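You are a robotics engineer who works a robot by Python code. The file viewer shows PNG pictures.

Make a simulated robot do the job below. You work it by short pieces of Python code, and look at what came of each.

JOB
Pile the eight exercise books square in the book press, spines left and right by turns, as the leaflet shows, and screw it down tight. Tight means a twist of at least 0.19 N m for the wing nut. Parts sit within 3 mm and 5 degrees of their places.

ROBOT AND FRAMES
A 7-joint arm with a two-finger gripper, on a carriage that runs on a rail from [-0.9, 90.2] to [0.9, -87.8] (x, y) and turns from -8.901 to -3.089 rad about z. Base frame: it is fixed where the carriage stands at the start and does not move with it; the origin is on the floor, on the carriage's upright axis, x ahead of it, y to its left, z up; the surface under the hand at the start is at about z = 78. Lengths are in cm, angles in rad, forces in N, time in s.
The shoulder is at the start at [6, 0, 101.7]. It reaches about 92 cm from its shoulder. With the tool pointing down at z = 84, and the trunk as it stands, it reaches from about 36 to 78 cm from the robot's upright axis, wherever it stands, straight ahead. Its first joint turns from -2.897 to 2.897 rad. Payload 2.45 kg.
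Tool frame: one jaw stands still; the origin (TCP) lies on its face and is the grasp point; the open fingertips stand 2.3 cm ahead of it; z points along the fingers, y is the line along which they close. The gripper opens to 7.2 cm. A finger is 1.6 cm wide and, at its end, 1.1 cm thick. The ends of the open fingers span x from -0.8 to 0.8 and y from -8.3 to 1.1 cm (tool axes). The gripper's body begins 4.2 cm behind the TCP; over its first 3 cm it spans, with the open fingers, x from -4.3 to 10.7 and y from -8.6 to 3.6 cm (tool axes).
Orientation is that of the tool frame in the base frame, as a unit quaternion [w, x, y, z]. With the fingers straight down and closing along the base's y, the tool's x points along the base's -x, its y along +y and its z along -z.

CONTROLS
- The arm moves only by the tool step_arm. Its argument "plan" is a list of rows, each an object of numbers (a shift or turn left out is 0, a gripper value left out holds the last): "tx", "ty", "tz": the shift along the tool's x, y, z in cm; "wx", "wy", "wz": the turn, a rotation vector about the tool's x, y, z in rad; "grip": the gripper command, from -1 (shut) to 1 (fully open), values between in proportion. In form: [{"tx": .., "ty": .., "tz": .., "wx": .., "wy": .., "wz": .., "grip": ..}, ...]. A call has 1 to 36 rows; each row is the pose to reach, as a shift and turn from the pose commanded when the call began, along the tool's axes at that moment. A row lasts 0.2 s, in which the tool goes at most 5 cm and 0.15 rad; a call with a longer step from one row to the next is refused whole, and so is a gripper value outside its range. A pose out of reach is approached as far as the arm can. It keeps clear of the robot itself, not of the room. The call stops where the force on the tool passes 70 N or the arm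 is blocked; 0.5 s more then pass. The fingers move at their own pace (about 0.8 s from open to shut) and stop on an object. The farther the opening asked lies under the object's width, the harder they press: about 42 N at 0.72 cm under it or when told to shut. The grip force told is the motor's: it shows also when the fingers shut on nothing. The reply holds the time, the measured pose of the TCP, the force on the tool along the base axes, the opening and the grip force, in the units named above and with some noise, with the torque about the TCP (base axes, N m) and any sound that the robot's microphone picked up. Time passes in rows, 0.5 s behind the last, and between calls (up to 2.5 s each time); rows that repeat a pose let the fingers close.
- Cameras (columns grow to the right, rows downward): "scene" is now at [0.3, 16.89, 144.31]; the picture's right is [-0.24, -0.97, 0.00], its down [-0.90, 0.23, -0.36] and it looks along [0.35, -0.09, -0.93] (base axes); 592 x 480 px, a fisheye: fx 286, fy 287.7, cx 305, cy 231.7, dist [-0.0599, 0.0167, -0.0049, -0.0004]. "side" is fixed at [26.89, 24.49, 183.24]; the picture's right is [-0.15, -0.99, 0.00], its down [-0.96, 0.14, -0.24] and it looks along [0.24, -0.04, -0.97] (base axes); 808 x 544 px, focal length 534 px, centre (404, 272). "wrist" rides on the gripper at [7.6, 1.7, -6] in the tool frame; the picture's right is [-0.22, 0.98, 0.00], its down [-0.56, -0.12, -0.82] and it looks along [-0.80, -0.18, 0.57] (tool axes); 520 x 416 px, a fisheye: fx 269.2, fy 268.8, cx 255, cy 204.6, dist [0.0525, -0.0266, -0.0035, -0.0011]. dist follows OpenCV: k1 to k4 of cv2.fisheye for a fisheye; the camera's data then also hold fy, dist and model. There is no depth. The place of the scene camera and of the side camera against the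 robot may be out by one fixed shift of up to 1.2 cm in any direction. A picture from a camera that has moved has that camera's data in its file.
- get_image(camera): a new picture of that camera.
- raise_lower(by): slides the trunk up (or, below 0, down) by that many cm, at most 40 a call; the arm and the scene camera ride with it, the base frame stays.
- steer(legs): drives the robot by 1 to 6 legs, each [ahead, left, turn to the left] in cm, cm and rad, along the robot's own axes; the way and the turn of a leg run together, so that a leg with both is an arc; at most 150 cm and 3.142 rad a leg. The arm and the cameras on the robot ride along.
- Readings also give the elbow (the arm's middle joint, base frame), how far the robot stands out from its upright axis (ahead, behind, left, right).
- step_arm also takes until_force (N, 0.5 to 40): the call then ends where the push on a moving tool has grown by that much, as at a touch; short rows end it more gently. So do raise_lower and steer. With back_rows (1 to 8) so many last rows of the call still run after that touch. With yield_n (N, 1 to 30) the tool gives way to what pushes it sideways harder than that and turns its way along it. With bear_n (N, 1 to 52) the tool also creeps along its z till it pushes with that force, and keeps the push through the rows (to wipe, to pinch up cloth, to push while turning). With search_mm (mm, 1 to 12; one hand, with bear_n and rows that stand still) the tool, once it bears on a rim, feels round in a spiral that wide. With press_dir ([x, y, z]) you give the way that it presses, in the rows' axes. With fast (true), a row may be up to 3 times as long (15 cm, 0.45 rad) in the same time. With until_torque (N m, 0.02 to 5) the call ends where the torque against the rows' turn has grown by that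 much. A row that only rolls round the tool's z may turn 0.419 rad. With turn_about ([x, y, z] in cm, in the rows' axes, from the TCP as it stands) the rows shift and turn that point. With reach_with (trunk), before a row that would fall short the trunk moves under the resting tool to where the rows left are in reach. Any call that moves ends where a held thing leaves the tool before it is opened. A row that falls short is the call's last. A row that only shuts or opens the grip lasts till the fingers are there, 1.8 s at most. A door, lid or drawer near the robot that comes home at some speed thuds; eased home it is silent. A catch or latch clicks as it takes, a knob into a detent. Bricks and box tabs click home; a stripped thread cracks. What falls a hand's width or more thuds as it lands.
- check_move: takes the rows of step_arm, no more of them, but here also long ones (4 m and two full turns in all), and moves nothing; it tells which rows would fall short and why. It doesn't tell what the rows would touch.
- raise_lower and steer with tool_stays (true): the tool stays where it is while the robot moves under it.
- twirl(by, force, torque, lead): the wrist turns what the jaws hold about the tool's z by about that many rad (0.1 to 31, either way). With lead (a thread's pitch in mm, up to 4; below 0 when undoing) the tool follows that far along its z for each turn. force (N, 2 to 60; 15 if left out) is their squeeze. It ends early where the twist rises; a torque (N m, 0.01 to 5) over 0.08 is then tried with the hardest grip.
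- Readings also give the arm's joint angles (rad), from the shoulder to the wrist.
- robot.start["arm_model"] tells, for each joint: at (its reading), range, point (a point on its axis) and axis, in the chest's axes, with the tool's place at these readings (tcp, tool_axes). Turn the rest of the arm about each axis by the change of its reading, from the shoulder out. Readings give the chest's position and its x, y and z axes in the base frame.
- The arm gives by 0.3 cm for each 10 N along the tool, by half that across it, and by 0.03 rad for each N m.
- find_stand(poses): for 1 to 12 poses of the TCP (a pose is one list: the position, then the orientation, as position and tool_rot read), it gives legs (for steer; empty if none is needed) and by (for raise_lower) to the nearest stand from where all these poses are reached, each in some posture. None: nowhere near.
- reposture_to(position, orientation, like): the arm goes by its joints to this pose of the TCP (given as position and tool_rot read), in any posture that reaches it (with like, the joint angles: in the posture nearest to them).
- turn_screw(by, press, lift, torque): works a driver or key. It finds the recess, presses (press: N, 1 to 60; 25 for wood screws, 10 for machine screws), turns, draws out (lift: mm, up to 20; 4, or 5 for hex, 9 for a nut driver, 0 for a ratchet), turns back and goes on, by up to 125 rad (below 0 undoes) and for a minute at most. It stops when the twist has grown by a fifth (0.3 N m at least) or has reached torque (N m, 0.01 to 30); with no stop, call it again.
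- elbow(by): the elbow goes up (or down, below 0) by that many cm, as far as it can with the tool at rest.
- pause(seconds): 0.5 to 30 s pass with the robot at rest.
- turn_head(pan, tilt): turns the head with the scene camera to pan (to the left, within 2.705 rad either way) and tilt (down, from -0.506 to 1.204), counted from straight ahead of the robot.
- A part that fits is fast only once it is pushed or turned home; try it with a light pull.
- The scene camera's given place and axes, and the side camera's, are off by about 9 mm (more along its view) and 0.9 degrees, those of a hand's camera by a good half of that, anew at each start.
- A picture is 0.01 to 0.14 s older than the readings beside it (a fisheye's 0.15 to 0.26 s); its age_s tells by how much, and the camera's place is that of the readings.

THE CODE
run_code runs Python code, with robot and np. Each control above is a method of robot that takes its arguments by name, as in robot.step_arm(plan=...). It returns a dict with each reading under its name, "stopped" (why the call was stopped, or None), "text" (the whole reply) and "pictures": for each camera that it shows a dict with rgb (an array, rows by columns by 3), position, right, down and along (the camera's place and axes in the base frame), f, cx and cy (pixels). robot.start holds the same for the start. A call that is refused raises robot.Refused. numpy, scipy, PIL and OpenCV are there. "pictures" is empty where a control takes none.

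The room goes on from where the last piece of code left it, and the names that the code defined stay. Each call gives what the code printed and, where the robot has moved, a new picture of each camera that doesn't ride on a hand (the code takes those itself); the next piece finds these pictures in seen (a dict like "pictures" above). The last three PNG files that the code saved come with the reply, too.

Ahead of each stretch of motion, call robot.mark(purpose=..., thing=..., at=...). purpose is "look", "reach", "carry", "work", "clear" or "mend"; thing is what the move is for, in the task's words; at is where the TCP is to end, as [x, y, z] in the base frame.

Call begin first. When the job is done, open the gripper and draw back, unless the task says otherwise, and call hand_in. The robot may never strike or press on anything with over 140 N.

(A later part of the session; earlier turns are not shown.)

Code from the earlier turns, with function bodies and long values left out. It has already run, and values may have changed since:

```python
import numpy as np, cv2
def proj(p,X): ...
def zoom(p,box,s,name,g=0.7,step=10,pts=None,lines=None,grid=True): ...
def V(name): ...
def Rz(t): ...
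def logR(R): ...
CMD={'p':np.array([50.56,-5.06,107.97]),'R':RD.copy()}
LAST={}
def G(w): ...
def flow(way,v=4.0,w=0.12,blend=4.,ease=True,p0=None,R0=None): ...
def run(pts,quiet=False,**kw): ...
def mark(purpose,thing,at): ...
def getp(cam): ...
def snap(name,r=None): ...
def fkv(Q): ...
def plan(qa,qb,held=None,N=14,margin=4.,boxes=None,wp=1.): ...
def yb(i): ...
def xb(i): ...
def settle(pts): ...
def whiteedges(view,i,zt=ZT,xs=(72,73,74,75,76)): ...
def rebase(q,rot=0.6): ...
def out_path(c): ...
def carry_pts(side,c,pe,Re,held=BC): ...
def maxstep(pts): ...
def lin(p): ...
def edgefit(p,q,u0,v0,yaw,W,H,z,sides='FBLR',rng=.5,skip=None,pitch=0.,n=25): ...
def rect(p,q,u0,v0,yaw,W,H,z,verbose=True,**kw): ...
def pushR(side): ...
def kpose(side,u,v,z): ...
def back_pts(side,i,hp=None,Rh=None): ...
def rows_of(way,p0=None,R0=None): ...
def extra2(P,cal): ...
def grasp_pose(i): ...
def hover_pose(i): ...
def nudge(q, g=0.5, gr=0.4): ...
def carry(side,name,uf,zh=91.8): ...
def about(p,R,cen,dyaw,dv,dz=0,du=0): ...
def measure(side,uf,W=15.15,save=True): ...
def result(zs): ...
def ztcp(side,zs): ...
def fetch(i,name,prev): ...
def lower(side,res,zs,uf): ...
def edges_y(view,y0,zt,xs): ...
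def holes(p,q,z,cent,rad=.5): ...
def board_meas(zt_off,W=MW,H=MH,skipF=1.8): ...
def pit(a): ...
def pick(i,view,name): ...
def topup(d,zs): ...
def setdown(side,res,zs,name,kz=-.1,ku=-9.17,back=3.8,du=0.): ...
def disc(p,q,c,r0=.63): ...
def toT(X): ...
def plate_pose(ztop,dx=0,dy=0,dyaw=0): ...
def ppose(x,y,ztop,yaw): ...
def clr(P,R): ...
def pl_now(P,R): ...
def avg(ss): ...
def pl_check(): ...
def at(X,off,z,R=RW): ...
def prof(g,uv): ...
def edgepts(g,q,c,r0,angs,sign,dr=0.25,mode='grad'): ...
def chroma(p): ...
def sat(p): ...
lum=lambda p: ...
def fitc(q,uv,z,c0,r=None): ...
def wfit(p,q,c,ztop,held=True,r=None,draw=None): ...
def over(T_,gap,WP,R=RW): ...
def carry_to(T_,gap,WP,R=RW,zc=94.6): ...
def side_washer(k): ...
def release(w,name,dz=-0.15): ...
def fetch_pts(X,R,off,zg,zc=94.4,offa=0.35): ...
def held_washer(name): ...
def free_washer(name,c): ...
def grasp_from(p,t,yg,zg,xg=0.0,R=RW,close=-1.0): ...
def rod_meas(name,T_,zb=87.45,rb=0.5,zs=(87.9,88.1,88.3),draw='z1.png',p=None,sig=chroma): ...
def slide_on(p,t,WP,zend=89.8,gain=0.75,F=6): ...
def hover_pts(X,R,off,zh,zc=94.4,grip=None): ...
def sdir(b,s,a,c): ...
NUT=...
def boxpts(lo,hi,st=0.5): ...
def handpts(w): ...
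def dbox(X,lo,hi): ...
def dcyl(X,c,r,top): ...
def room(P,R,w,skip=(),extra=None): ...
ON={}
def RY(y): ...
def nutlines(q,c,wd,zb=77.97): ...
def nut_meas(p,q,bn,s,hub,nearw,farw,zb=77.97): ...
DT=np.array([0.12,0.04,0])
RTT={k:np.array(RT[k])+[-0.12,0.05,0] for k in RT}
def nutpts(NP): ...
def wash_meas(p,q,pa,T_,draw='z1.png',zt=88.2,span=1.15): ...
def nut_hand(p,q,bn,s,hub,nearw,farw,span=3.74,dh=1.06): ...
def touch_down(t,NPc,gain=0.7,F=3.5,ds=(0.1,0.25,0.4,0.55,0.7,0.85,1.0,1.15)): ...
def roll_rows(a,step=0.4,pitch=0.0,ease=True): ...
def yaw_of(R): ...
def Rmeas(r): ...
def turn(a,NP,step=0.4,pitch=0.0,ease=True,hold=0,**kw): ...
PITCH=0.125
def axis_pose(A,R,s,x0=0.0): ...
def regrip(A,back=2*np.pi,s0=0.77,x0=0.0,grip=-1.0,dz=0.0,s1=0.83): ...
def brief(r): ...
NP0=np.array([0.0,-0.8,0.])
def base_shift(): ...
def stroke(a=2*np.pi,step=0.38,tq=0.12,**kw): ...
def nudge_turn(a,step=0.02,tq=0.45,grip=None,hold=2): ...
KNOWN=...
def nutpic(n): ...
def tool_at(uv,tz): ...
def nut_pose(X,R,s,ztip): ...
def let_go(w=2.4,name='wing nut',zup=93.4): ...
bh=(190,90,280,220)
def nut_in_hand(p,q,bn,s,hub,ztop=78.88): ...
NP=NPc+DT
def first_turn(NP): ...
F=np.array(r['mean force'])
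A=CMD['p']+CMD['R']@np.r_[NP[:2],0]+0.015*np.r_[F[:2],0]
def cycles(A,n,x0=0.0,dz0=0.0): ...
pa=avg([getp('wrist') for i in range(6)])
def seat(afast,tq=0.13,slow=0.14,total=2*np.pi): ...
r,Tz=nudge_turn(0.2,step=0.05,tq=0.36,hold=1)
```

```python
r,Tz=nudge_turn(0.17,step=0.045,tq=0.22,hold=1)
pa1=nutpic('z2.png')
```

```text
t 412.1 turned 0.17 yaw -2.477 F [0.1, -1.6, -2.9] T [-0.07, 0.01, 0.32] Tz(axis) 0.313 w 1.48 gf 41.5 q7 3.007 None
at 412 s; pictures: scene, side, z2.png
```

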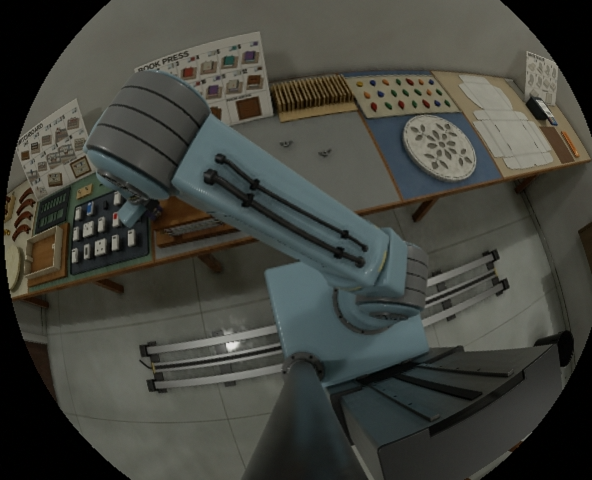

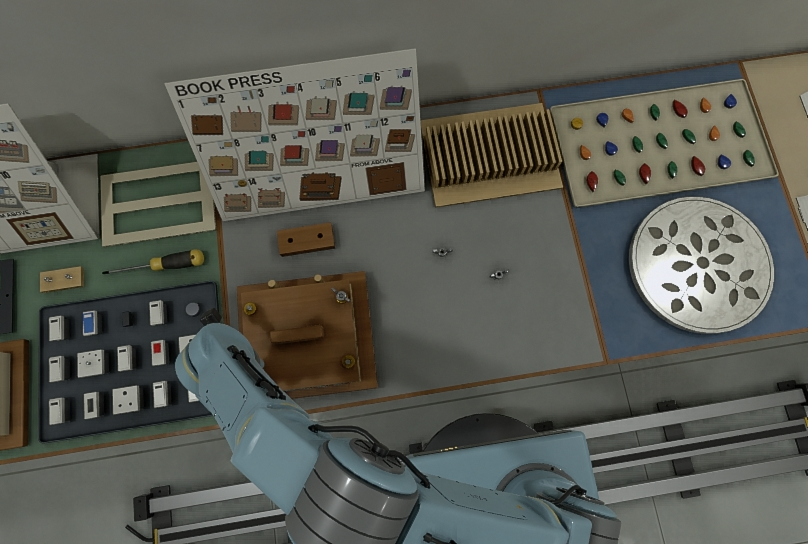

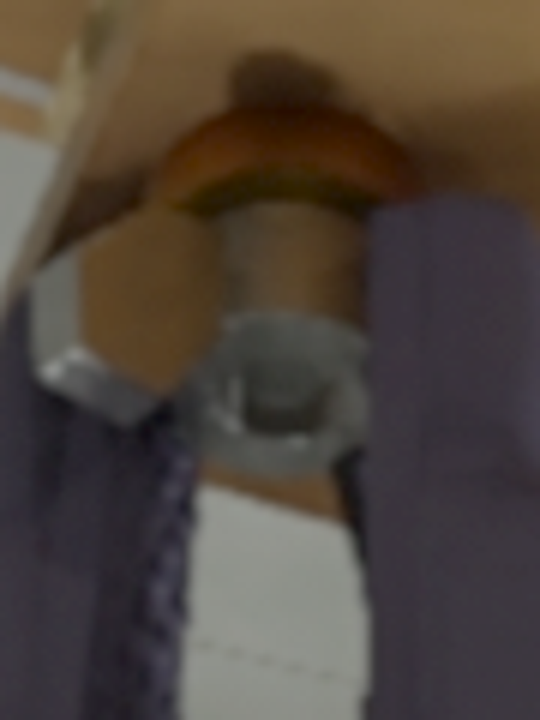

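```python
ON['FL']=90.2
def to_nut(k,zh=82.7,s=1.3,w=2.7):
    X,wd=NUT[k]; Xt=X+[-0.12,0.05,0]; R1=RY(wd); offs=np.array(LAST['r']['position'])-CMD['p']; offs=np.clip(offs,-0.15,0.15)*[1,1,0]
    hv=at(Xt,s,zh,R1)-offs; P0=CMD['p'].copy(); y0=yaw_of(CMD['R']); y0=y0-2*np.pi if y0>1 else y0
    d=hv-P0; d[2]=0; L=np.linalg.norm(d); d/=L; s1=(P0[1]-27.5)/-d[1]; Y=lambda f:RY(y0+(wd-y0)*f); f1=min(0.8,s1/L*1.15)
    way=[(np.r_[(P0+d*s1*0.25)[:2],94.5],Y(f1*0.25),None,4.0),(np.r_[(P0+d*s1*0.6)[:2],94.6],Y(f1*0.6),None,4.5),(np.r_[(P0+d*s1)[:2],94.2],Y(f1),None,4.5),(hv-d*1.5+[0,0,4.0],Y(0.995),None,4.0),(hv,R1,None,1.6)]
    pts=flow(way,v=4.5,w=0.33,blend=3.0); pts+=[pts[-1]]*2
    print([ (np.round(P,0).tolist(),min(x[1] for x in room(P,R,w,(k,)))) for P,R,g in pts]); return pts,Xt,wd,R1
brief(let_go(2.7,zup=93.7))
pts,Xt,wd,R1=to_nut('N3')
print(robot.check_move(plan=rows_of(pts))['text'])
```

```text
t 414.3 pos [37.1, 49.21, 93.61] F [-0.2, -0.1, -0.3] T [0.02, 0.0, -0.01] w 2.69 gf 0.1 q [-1.218, 0.695, -0.391, 1.663, 0.065, 0.995, 2.909] None
[([38.0, 48.0, 94.0], 1.26), ([39.0, 46.0, 94.0], 1.59), ([40.0, 43.0, 94.0], 1.98), ([41.0, 41.0, 95.0], 2.07), ([42.0, 38.0, 95.0], 2.1), ([44.0, 36.0, 95.0], 2.21), ([45.0, 33.0, 94.0], 1.89), ([46.0, 31.0, 94.0], 1.77), ([47.0, 28.0, 94.0], 2.47), ([49.0, 25.0, 93.0], 4.89), ([50.0, 22.0, 91.0], 6.97), ([52.0, 19.0, 89.0], 8.22), ([53.0, 16.0, 88.0], 10.38), ([54.0, 14.0, 86.0], 8.48), ([54.0, 14.0, 84.0], 7.23), ([55.0, 13.0, 83.0], 6.24), ([55.0, 13.0, 83.0], 5.91), ([55.0, 13.0, 83.0], 5.91), ([55.0, 13.0, 83.0], 5.91)]
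every row is in reach
at 414 s; pictures: scene, side
```

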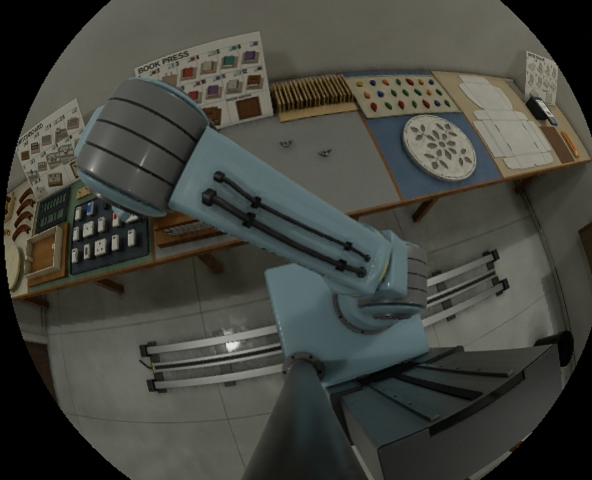

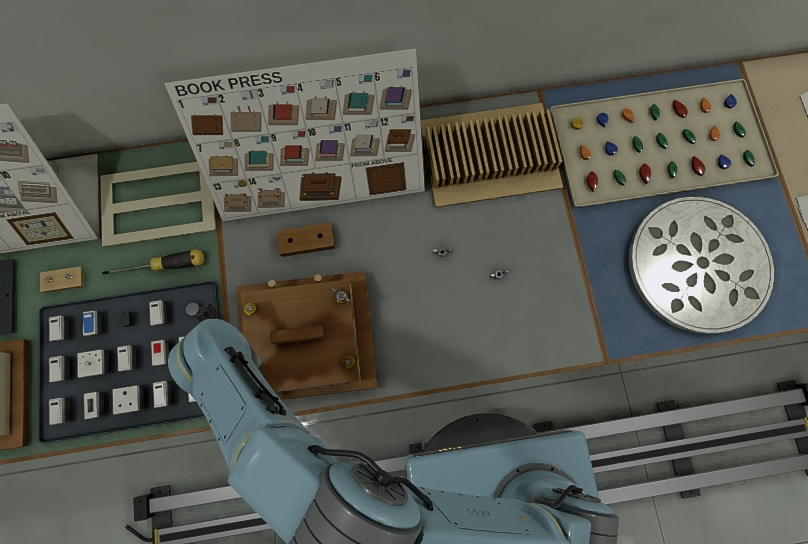

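```python
def look_nut(name,Xt,wd):
    p=snap(name); q=V(name); pa=avg([getp('wrist') for i in range(5)])
    Xs=Xt-p['R']@DT; uv=proj(q,Xs).ravel(); bn=(int(uv[0])-40,int(uv[1])-40,int(uv[0])+40,int(uv[1])+55)
    zoom(pa,bn,10,'z1.png',g=0.55,lines=nutlines(q,Xs,wd),grid=False); return p,q,bn
mark('reach','wing nut',at(Xt,0.85,80.6,R1))
r=run(pts,fast=True)
p,q,bn=look_nut('k0',Xt,wd)
```

```text
t 418.1 pos [54.88, 13.12, 82.59] dcmd [ 0.19  0.13 -0.11] drot [0.0015, 0.0013, 0.0048] F [-0.9, 0.1, 0.2] T [0.0, 0.01, -0.03] w 2.69 gf 0.0 stop None
   q [0.141, 0.829, 0.435, 1.883, -0.784, 0.658, -0.915] elbow [38.35, 1.79, 126.48] trunk [-49.8, 9.2]
   | mean force: [0.02, 0.08, -0.25]
   | joints allow a turn about the tool's z of: [6.283, -2.269]
   est [54.8  13.19 82.6 ] spread [[0.02, 0.02, -0.07], [0.08, -0.07, -0.01], [-0.1, 0.05, 0.08]] rot-cmd [0.0007, 0.0017, 0.0069] fk-cam [-0.0001, -0.0005, -0.0001]
at 418 s; pictures: scene, side, z1.png
```

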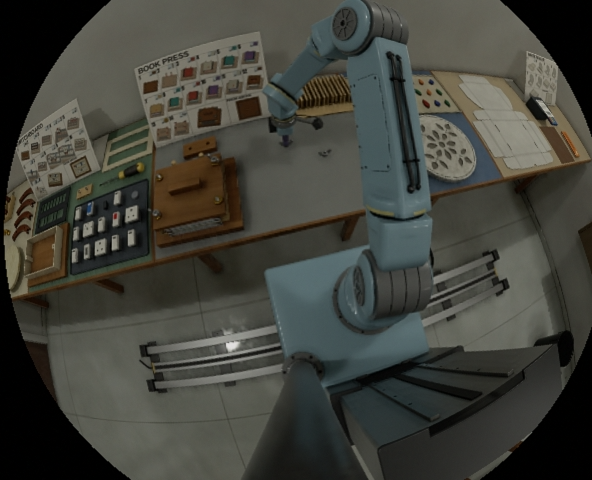

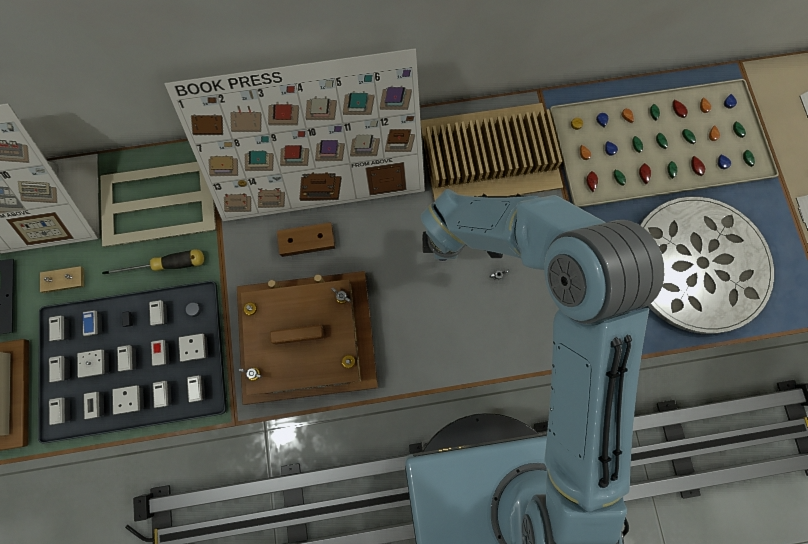

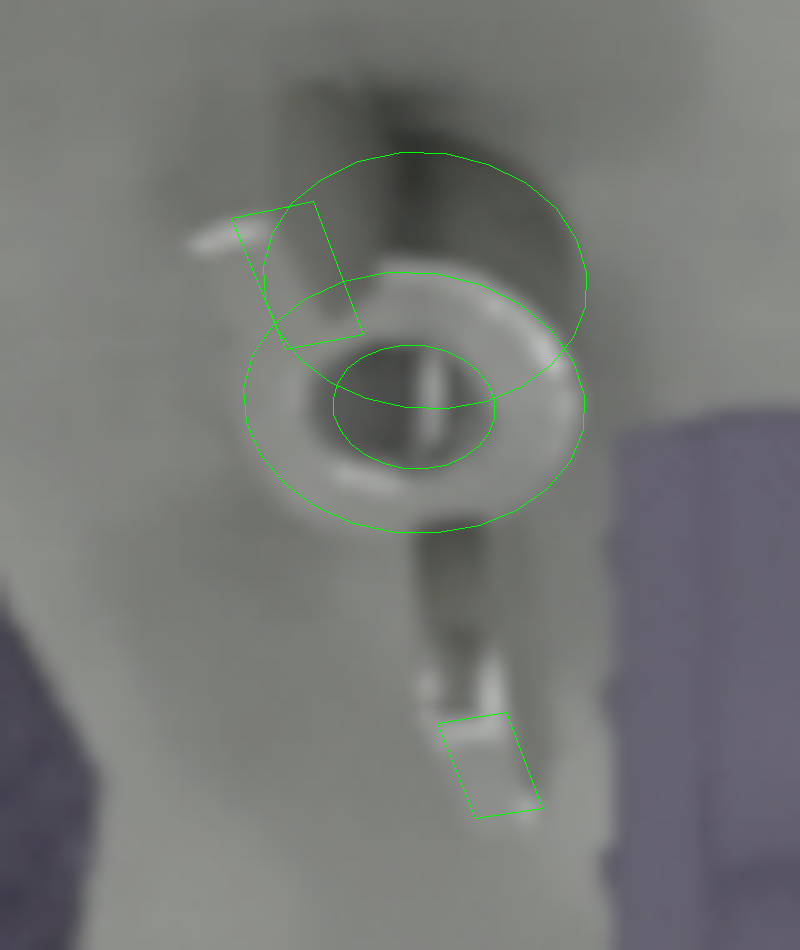

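```python
c,t,ang=nut_meas(p,q,bn,10,(398,402),(230,236),(505,824),zb=77.9)
pts=grasp_from(p,t,0.88,80.55,xg=-0.12,R=R1)[:-3]
print(np.round([q_[0] for q_ in pts],2).tolist())
r=run(pts)
p=snap('k1'); q=V('k1'); pa=avg([getp('wrist') for i in range(5)])
zoom(pa,bh,8,'z1.png',g=0.5,grid=False)
```

```text
hub [55.97 13.05 78.88] tool [-0.01 -1.19  3.72] wing mid [-0.15 -1.26  2.8 ] span 3.76 angle in tool -0.038
[[54.64, 12.9, 81.75], [54.64, 12.9, 80.8], [54.95, 12.86, 80.65], [54.95, 12.86, 80.65]]
t 419.7 pos [55.04, 12.93, 80.5] dcmd [ 0.09  0.07 -0.15] drot [0.0002, 0.0028, 0.0048] F [-0.4, -0.3, -1.6] T [0.0, 0.0, 0.0] w 1.56 gf 42.2 stop None
   q [0.127, 0.871, 0.408, 1.871, -0.796, 0.62, -0.892] elbow [38.98, 2.14, 125.16] trunk [-49.8, 9.2]
   | joints allow a turn about the tool's z of: [6.283, -2.269]
   est [55.05 12.97 80.47] spread [[0.03, -0.0, -0.02], [-0.01, -0.04, 0.03], [-0.02, 0.05, -0.01]] rot-cmd [0.0005, 0.0026, 0.0064] fk-cam [-0.0007, -0.0006, -0.0014]
at 420 s; pictures: scene, side, z1.png
```

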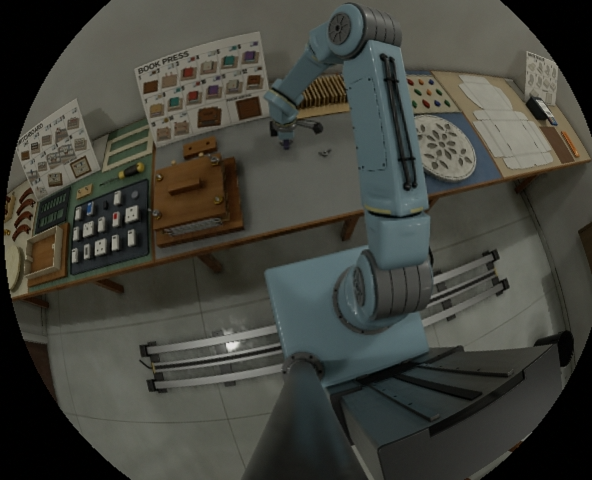

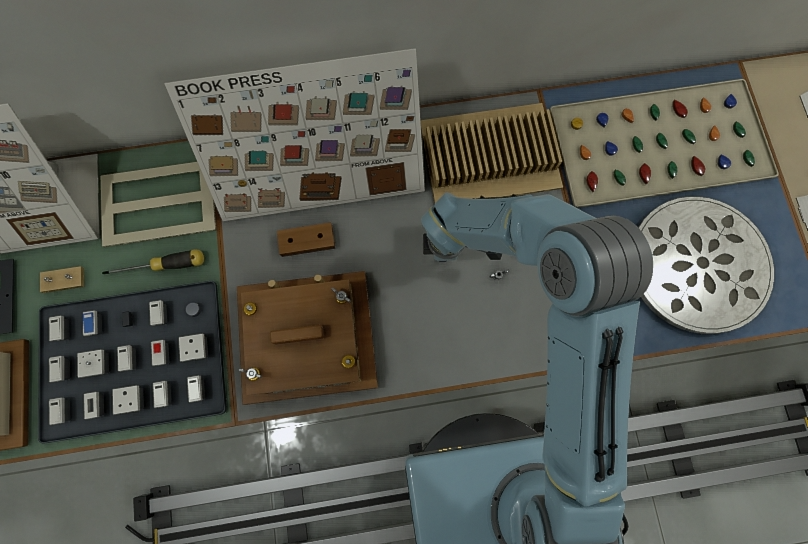

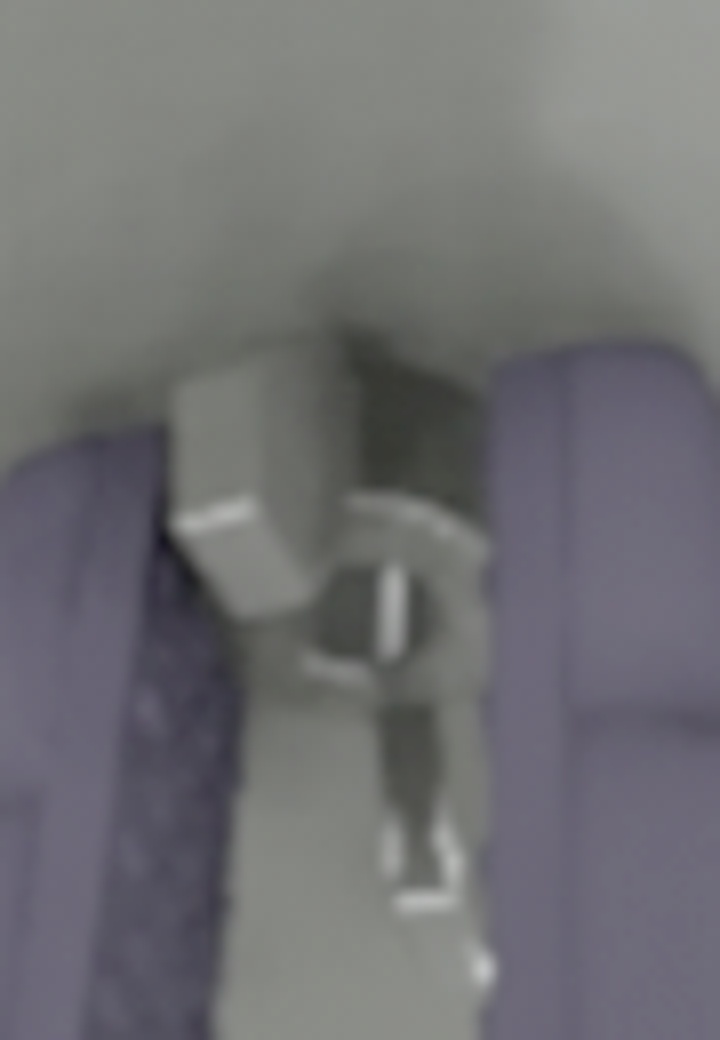

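```python
h=nut_in_hand(p,q,bh,8,(370,613)); NPc=h+[0,0,0.94]; NP=NPc+DT; print(NPc)
del NUT['N3']
def carry_nut(T_,ys,NP,off):
    Rs=RY(ys); e=over(T_,0.5,NP,Rs)-off; P0=CMD['p'].copy(); y0=yaw_of(CMD['R']); Y=lambda f:RY(y0+(ys-y0)*f)
    d=e-P0; d[2]=0; L=np.linalg.norm(d); d/=L; s1=min((27.0-P0[1])/d[1],L-4.5)
    way=[(P0+[0,0,4.0]+0.3*d,Y(0.02),None,3.0),(np.r_[(P0+d*s1)[:2],94.7],Y(min(0.85,s1/L*1.05+0.1)),None,4.2),(np.r_[(e-d*1.8)[:2],94.4],Y(0.98),None,3.8),(e,Rs,None,1.2)]
    pts=flow(way,v=4.2,w=0.28,blend=3.0); pts+=[pts[-1]]*2
    print([(np.round(P,0).tolist(),min(x[1] for x in room(P,R,1.55,(),nutpts(NP)))) for P,R,g in pts])
    A_=e+Rs@NP; txt=robot.check_move(plan=rows_of(pts+[(A_-Rs@Rz(a)@NP,Rs@Rz(a),None) for a in np.linspace(0.6,6.7,12)]))['text']; print(txt)
    ok=txt.startswith('every') and min(min(x[1] for x in room(P,R,1.55,(),nutpts(NP))) for P,R,g in pts[:-5])>1.0
    return pts,Rs,ok
T_=RTT['BL']+[-0.05,-0.05,0]
pts,Rs,ok=carry_nut(T_,3.78,NP,np.array([0.0,0.0,0.05]))
if ok:
    mark('carry','wing nut',over(T_,0,NP,Rs)); r=run(pts,fast=True)
    p=snap('k3'); q=V('k3'); pa=avg([getp('wrist') for i in range(6)]); c,t=wash_meas(p,q,pa,T_-p['R']@DT)
```

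```text
by height [-0.19 -0.83  1.59] by width [-0.14 -0.82  1.55]
[-0.17 -0.83  2.51]
[([55.0, 13.0, 82.0], 5.24), ([55.0, 14.0, 84.0], 6.75), ([54.0, 16.0, 87.0], 8.01), ([54.0, 19.0, 89.0], 9.48), ([53.0, 23.0, 92.0], 7.24), ([53.0, 26.0, 94.0], 4.93), ([52.0, 30.0, 95.0], 2.98), ([51.0, 33.0, 95.0], 2.08), ([51.0, 37.0, 95.0], 2.38), ([50.0, 41.0, 94.0], 4.49), ([49.0, 44.0, 94.0], 3.22), ([49.0, 47.0, 94.0], 2.38), ([49.0, 48.0, 93.0], 1.58), ([49.0, 49.0, 93.0], 0.76), ([49.0, 49.0, 92.0], 0.45), ([49.0, 49.0, 92.0], 0.45), ([49.0, 49.0, 92.0], 0.45)]
every row is in reach
t 423.3 pos [48.52, 49.29, 91.96] dcmd [-0.02  0.11 -0.25] drot [0.0006, 0.0044, 0.007] F [-0.5, 0.2, -1.2] T [0.0, -0.02, 0.0] w 1.56 gf 41.7 stop None
   q [-0.367, 1.012, 0.866, 1.335, -1.166, 1.358, -2.859] elbow [38.14, 20.43, 121.05] trunk [-49.8, 9.2]
   | mean force: [0.06, 0.12, -0.27]
   | joints allow a turn about the tool's z of: [6.283, -0.175]
   est [48.54 49.34 91.94] spread [[0.0, 0.05, -0.01], [-0.02, -0.05, 0.02], [0.02, 0.0, -0.01]] rot-cmd [-0.0016, 0.0045, 0.0082] fk-cam [0.0012, 0.0, 0.0003]
washer [47.79 49.74 88.2 ] tool [-0.34 -0.77  3.74] sd 0.014 free r 1.135
at 423 s; pictures: scene, side, z1.png
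```

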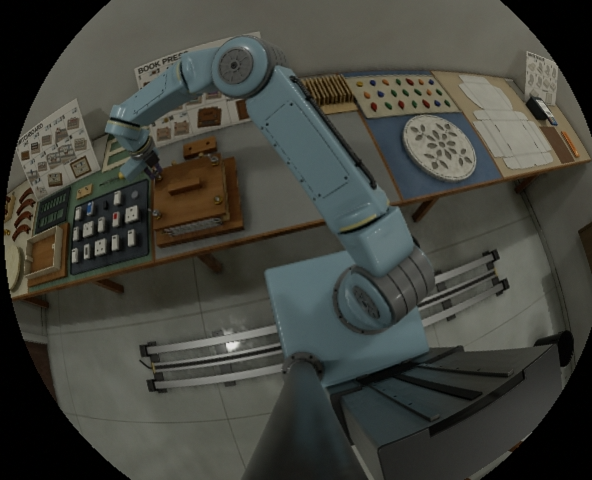

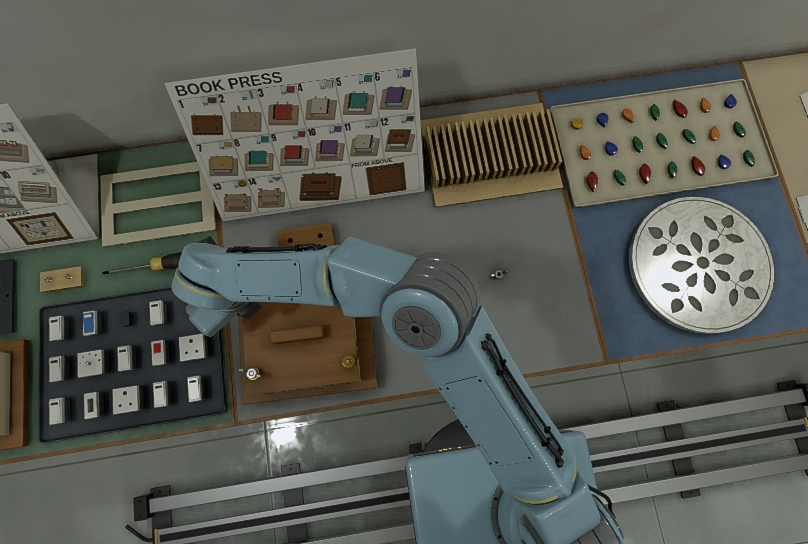

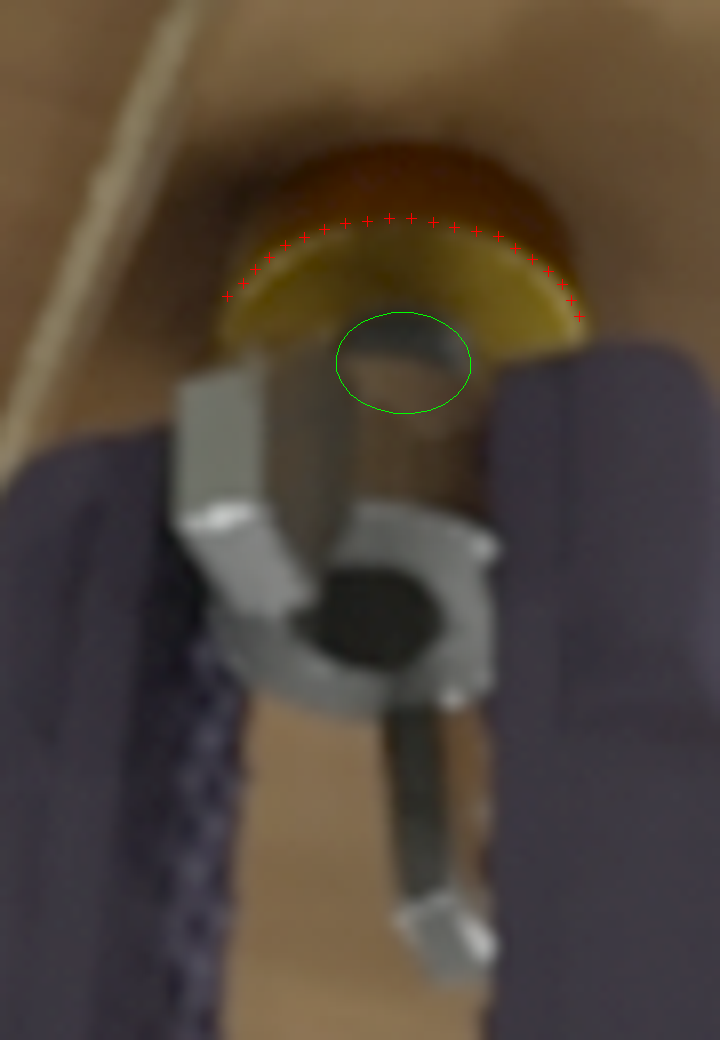

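```python
NPc=np.array([-0.19,-0.83,2.52]); NP=NPc+DT
r=touch_down(t,NPc,gain=0.75,ds=(0.0,0.15,0.3,0.45,0.6,0.75,0.9,1.05))
p=snap('k4'); q=V('k4'); pa=avg([getp('wrist') for i in range(6)]); c,t=wash_meas(p,q,pa,c,span=1.0)
```

```text
t 424.6 pos [48.3, 49.48, 91.96] dcmd [-0.24  0.3  -0.25] drot [0.0, 0.0063, 0.007] F [0.7, -1.1, 0.4] T [0.02, -0.02, -0.01] w 1.56 gf 41.6 stop stopped in row 4: the force on the tool changed by as much as was asked; the commanded pose now lies on the row's line, as far along as the tool got
   q [-0.368, 1.011, 0.864, 1.339, -1.164, 1.356, -2.855] elbow [38.14, 20.43, 121.05] trunk [-49.9, 9.1]
   | joints allow a turn about the tool's z of: [6.283, -0.175]
   | stopped in row 4: the force on the tool changed by as much as was asked; the commanded pose now lies on the row's line, as far along as the tool got
   est [48.38 49.42 91.96] spread [[0.04, -0.06, -0.01], [-0.08, 0.06, -0.0], [0.04, 0.01, 0.01]] rot-cmd [-0.0019, 0.0048, 0.0062] fk-cam [-0.001, 0.0012, 0.0013]
washer [47.71 49.79 88.2 ] tool [-0.3  -0.69  3.76] sd 0.011 free r 1.125
at 425 s; pictures: scene, side, z1.png
```

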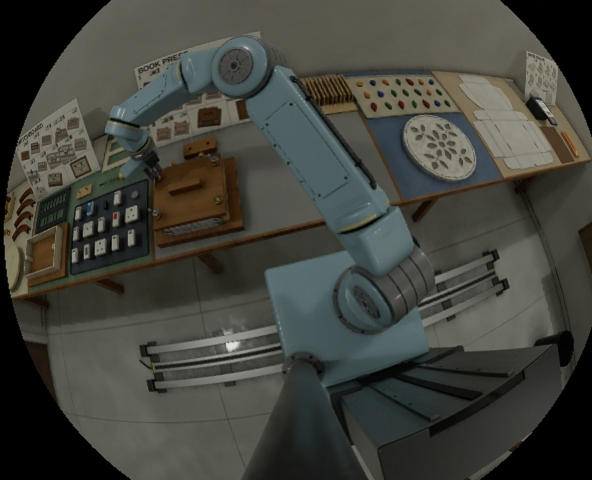

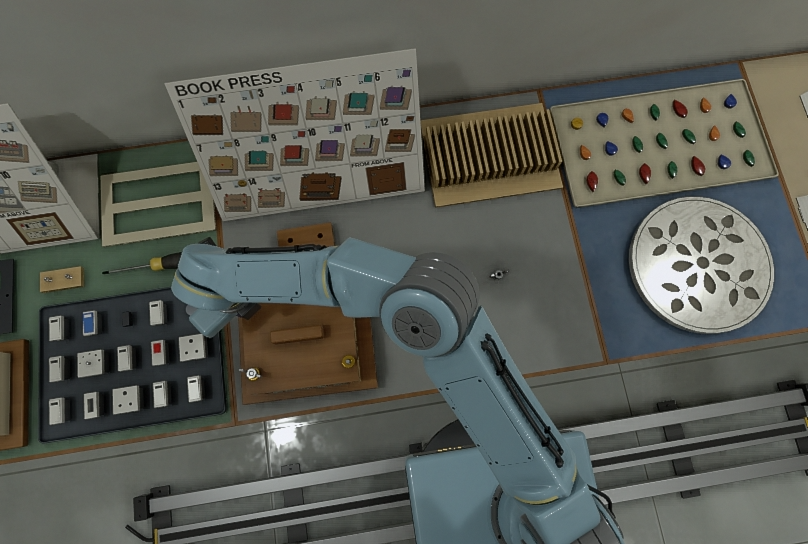

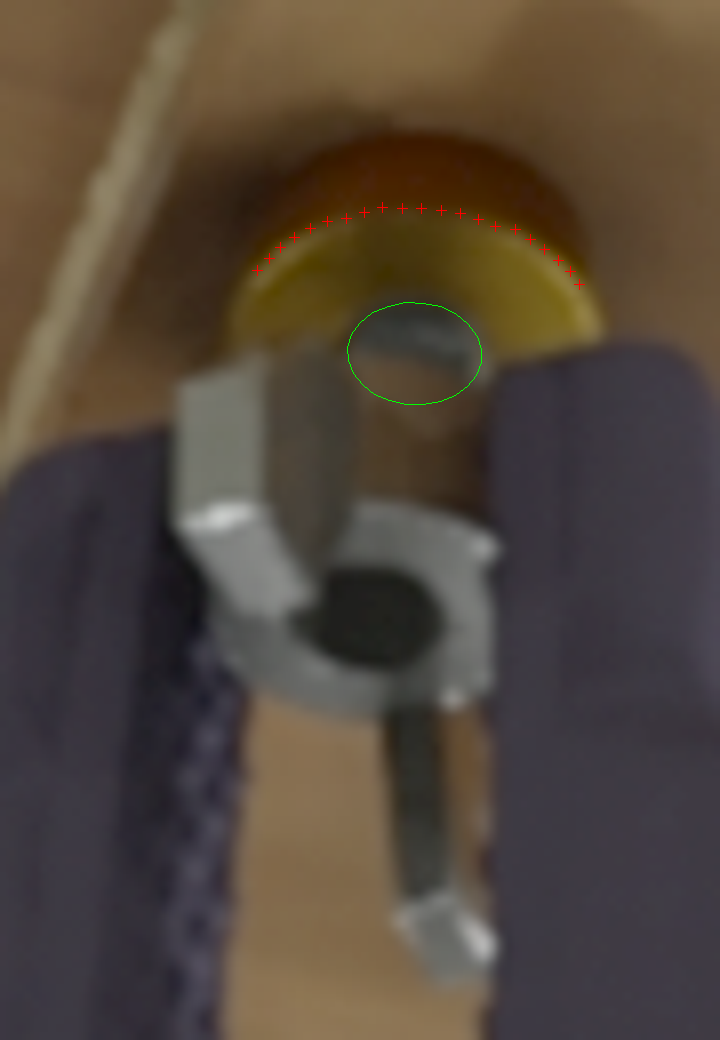

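```python
R0=CMD['R']; P0=CMD['p']+R0@np.array([-0.11,0.15,0])
r=run([(P0+[0,0,0.08],R0,None)]+[(P0-[0,0,x],R0,None) for x in (0.05,0.2,0.35,0.5,0.65,0.8,0.95)],until_force=4); CMD['R']=R0
p=snap('k5'); q=V('k5'); pa=avg([getp('wrist') for i in range(6)]); c,t=wash_meas(p,q,pa,c,span=1.0)
```

```text
t 426.3 pos [48.55, 49.16, 91.55] dcmd [ 0.25 -0.32 -0.41] drot [0.0038, 0.0013, 0.007] F [2.6, 4.2, 0.2] T [-0.02, -0.03, -0.01] w 1.56 gf 41.4 stop stopped in row 6: the force on the tool changed by as much as was asked; the commanded pose now lies on the row's line, as far along as the tool got
   q [-0.363, 1.012, 0.864, 1.349, -1.166, 1.34, -2.847] elbow [38.2, 20.14, 120.93] trunk [-49.8, 9.2]
   | joints allow a turn about the tool's z of: [6.283, -0.175]
   | stopped in row 6: the force on the tool changed by as much as was asked; the commanded pose now lies on the row's line, as far along as the tool got
   est [48.52 49.23 91.56] spread [[-0.02, -0.01, 0.02], [0.03, -0.07, -0.01], [-0.01, 0.08, -0.01]] rot-cmd [0.0029, 0.0006, 0.0076] fk-cam [-0.0018, 0.0009, 0.0025]
washer [47.78 49.77 88.2 ] tool [-0.27 -0.87  3.36] sd 0.06 free r 1.027
at 426 s; pictures: scene, side, z1.png
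```

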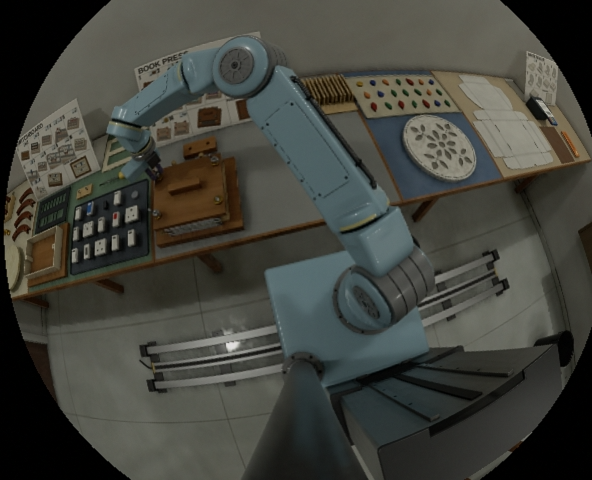

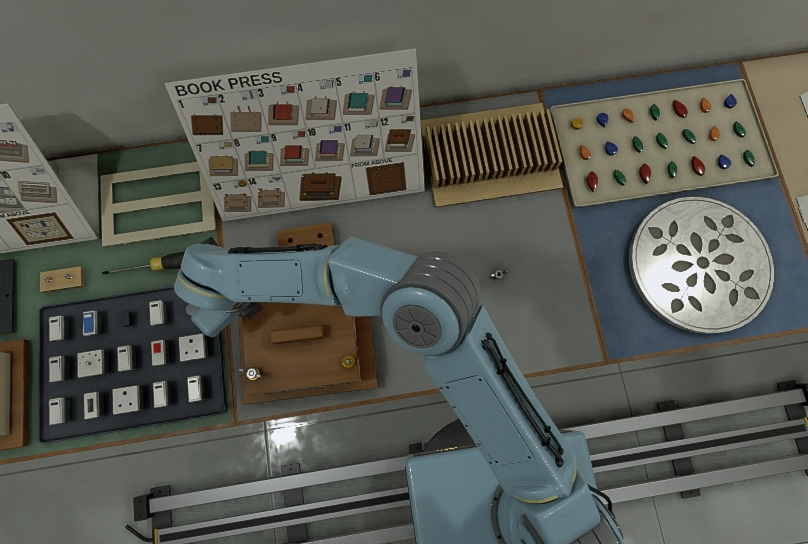

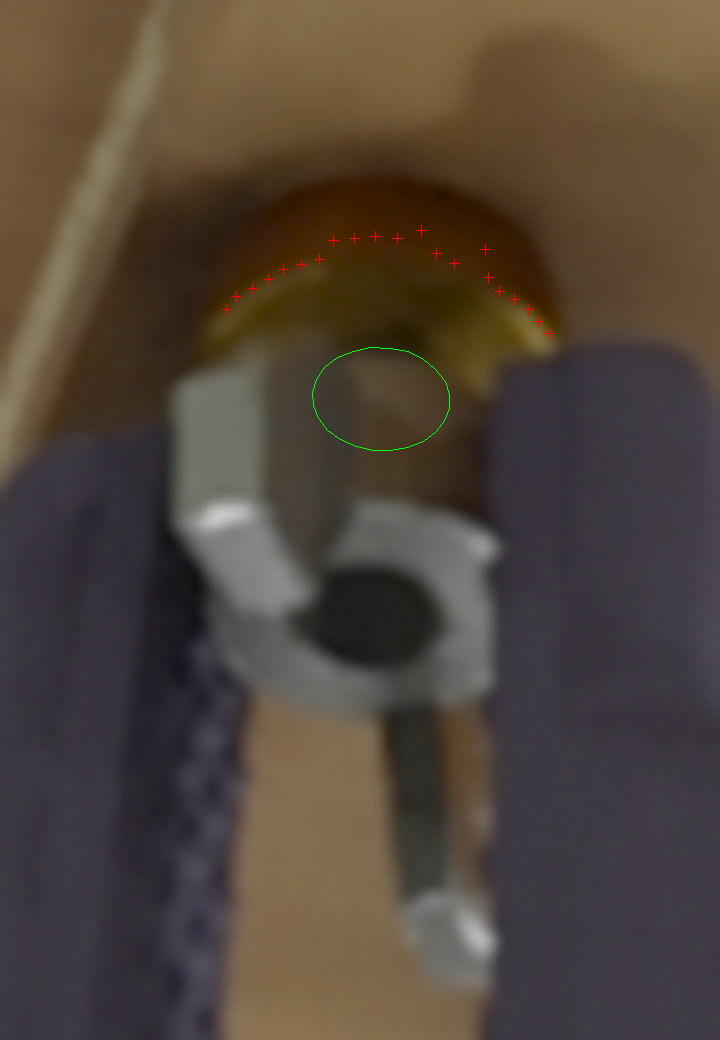

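```python
def first_turn(NP,F=(0,0,0)):
    mark('work','wing nut',CMD['p'])
    P0,R0=CMD['p'].copy(),CMD['R'].copy(); s=R0.T@(0.016*np.r_[F[0],F[1],0])
    rows=[dict(x,tx=float(s[0]),ty=float(s[1])) for x in roll_rows(3.5,0.148,ease=False)]
    r=robot.step_arm(plan=rows,turn_about=[float(x) for x in NP],bear_n=4,until_torque=0.14); LAST['r']=r; brief(r)
    if r['stopped']: return r
    CMD['R']=R0@Rz(3.5); CMD['p']=P0+R0@(NP+s)-CMD['R']@NP; CMD['p'][2]=r['position'][2]
    a=2*np.pi-3.5; rows=roll_rows(a,0.3,PITCH); up=0.03*r['wrist_force'][2]+0.28
    rows+=[{'wz':a,'tz':rows[-1]['tz']-up}]*3; P0,R0=CMD['p'].copy(),CMD['R'].copy()
    r=robot.step_arm(plan=rows,turn_about=[float(x) for x in NP],fast=True); LAST['r']=r
    CMD['R']=R0@Rz(a); CMD['p']=P0+R0@NP-CMD['R']@NP+R0[:,2]*rows[-1]['tz']
    brief(r); print('pull, mean force',r.get('mean force')); return r
r=first_turn(NP,r['wrist_force'])
p=snap('k6'); q=V('k6'); pa=avg([getp('wrist') for i in range(6)]); zoom(pa,bh,8,'z1.png',g=0.6,grid=False)
```

```text
t 432.2 pos [47.74, 50.57, 91.44] F [2.0, 0.2, 1.5] T [-0.04, -0.1, 0.01] w 1.56 gf 42.1 q [-0.703, 0.869, 0.227, 1.326, -0.515, 1.134, 0.379] None
t 435.1 pos [48.45, 49.18, 91.25] F [3.7, 0.1, -3.7] T [0.01, -0.11, 0.04] w 1.56 gf 41.7 q [-1.065, 0.895, -0.475, 1.349, 0.117, 1.175, 2.686] None
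pull, mean force [3.25, 0.55, -3.55]
   est [48.48 49.22 91.38] spread [[0.08, -0.04, 0.14], [-0.03, -0.04, -0.13], [-0.05, 0.09, -0.0]] rot-cmd [-0.0001, 0.0004, 0.0049] fk-cam [0.0013, 0.0002, -0.0046]
at 435 s; pictures: scene, side, z1.png
```

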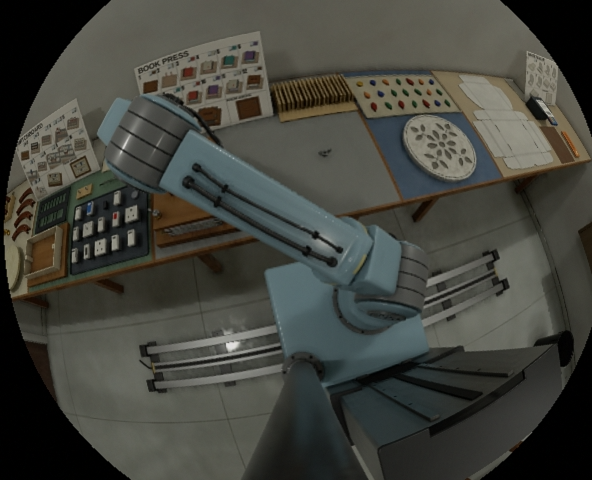

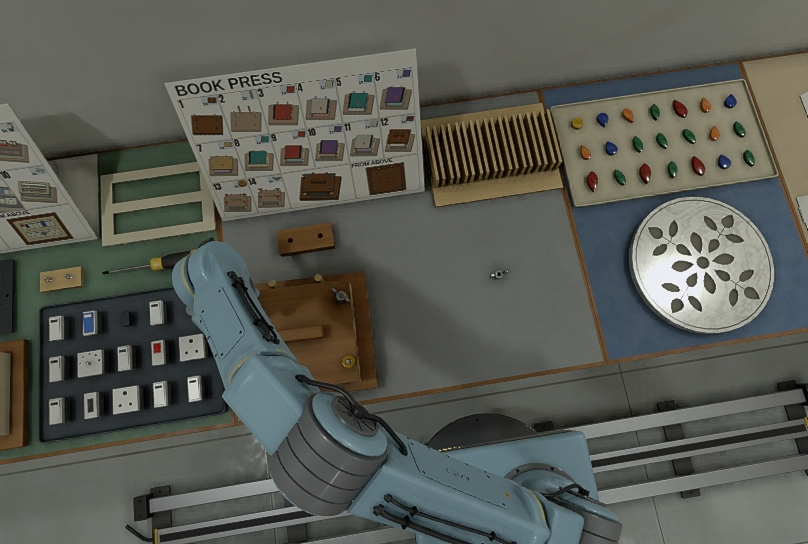

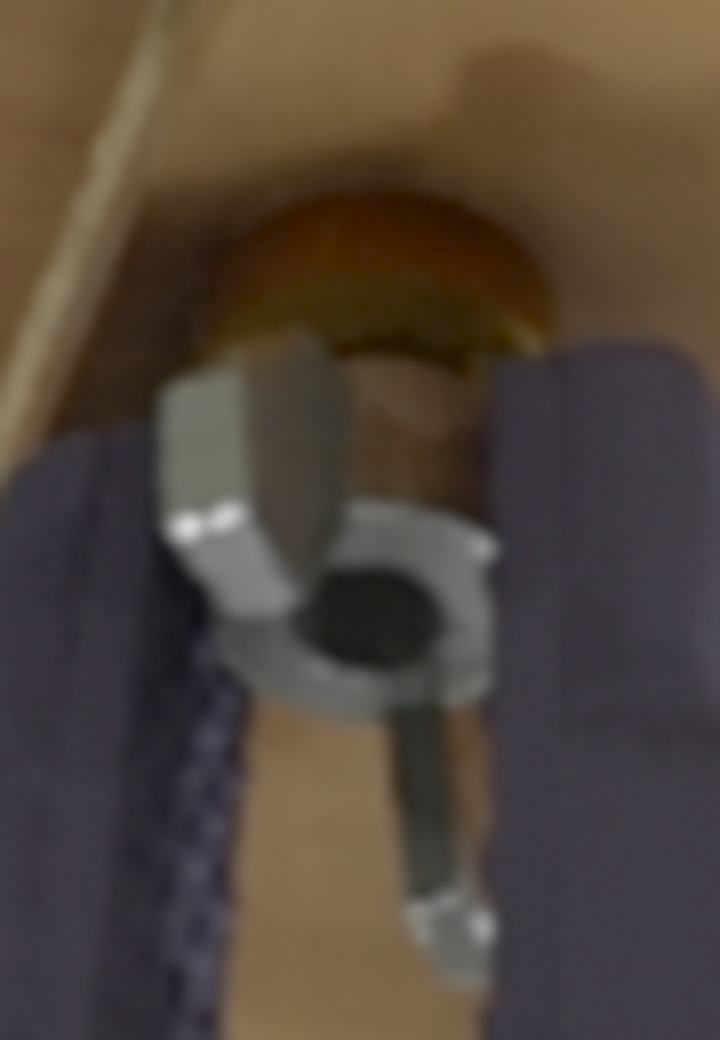

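```python
F=np.array(r['mean force']); A=CMD['p']+CMD['R']@np.r_[NP[:2],0]+0.012*np.r_[F[:2],0]; print(A)
r=cycles(A,2,x0=NP[0],dz0=0.0)
if not r['stopped']:
    r=regrip(A,grip=-1.0); brief(r)
    r,d=stroke(a=5.4,step=0.36,tq=0.1)
pa0=nutpic('z1.png')
```

```text
[48.1  49.83 91.71]
t 441.1 pos [48.41, 49.12, 91.61] F [3.3, -0.8, -0.6] T [0.05, -0.02, 0.0] w 1.58 gf 24.1 q [-0.293, 1.094, 1.054, 1.354, -1.382, 1.464, -2.798] None
t 447.6 turned 6.28 axis [48.07 49.96 91.51] TCPz 91.5 F [1.  3.1 0.6] Ftool [ 2.7 -1.9 -0.6] T [0.11, 0.03, -0.01] Tz(axis) 0.011 w 1.49 q [-0.796, 0.845, 0.016, 1.351, -0.307, 1.107, 3.012] stop None
t 453.2 pos [48.59, 49.22, 91.3] F [0.5, -0.2, 0.5] T [0.0, -0.01, -0.03] w 1.49 gf 20.3 q [-0.297, 1.1, 1.049, 1.344, -1.377, 1.468, -2.808] None
t 460.1 turned 6.28 axis [47.98 49.73 91.38] TCPz 91.37 F [-3.   2.2  0.2] Ftool [-1.1 -3.6 -0.2] T [-0.02, 0.05, 0.04] Tz(axis) 0.031 w 1.52 q [-0.794, 0.85, 0.016, 1.349, -0.304, 1.105, 3.004] stop None
t 465.6 pos [48.43, 49.25, 91.46] F [-0.3, 0.4, -0.3] T [-0.02, 0.0, 0.02] w 1.47 gf 41.8 q [-0.295, 1.096, 1.049, 1.351, -1.375, 1.464, -2.798] None
t 470.7 turned 5.4 axis [47.83 49.59 91.29] TCPz 91.29 F [-2.  -2.2  2.8] Ftool [-2.3 -1.9 -2.8] T [-0.05, 0.01, 0.05] Tz(axis) 0.032 w 1.47 q [-0.564, 0.909, 0.454, 1.318, -0.747, 1.19, 2.386] stop None
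at 471 s; pictures: scene, side, z1.png
```

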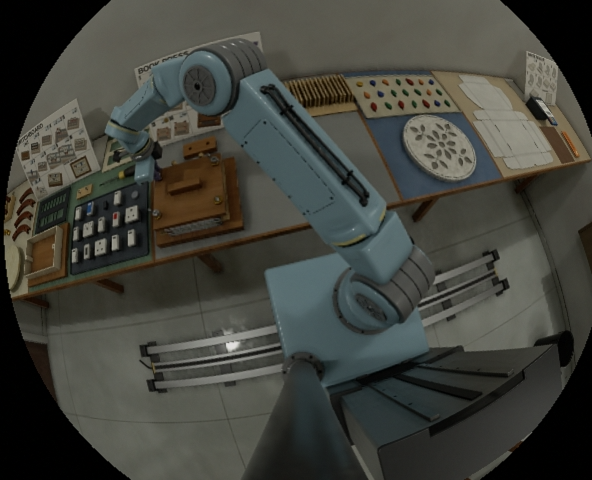

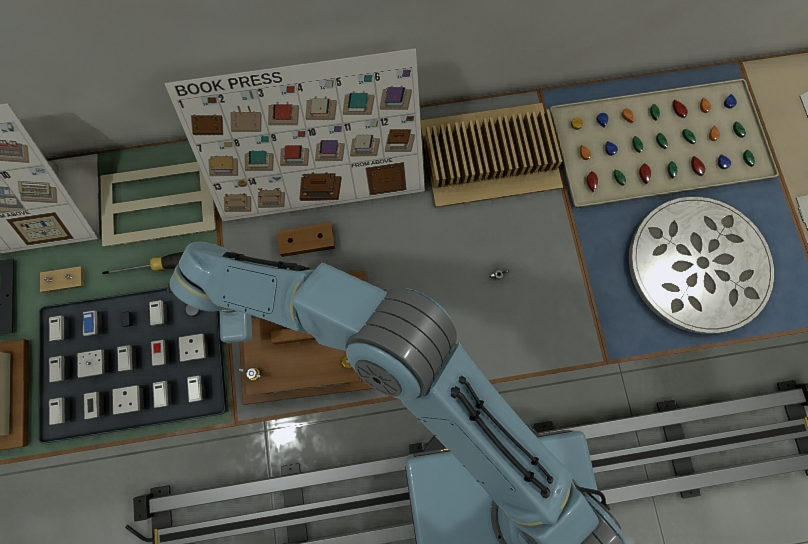

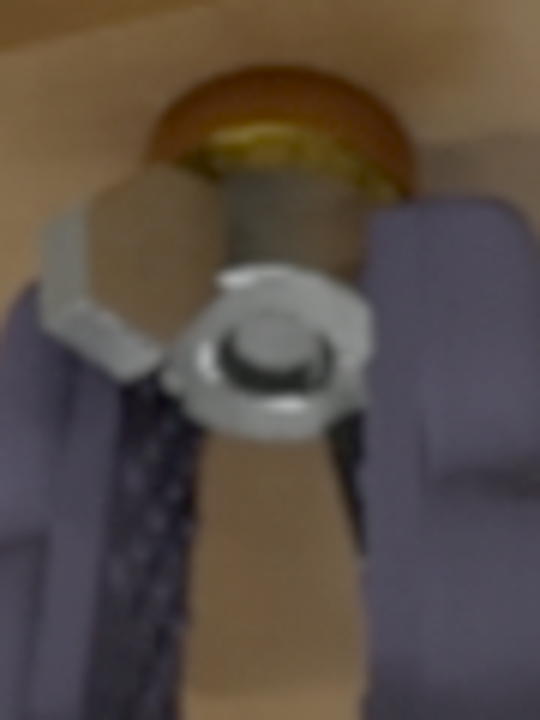

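```python
r,Tz=nudge_turn(1.1,step=0.09,tq=0.27,hold=1)
pa1=nutpic('z2.png')
```

```text
t 474.0 turned 1.1 yaw -2.712 F [-3.1, -0.8, 2.1] T [-0.04, 0.06, 0.32] Tz(axis) 0.295 w 1.47 gf 42.4 q7 3.0 None
at 474 s; pictures: scene, side, z2.png
```

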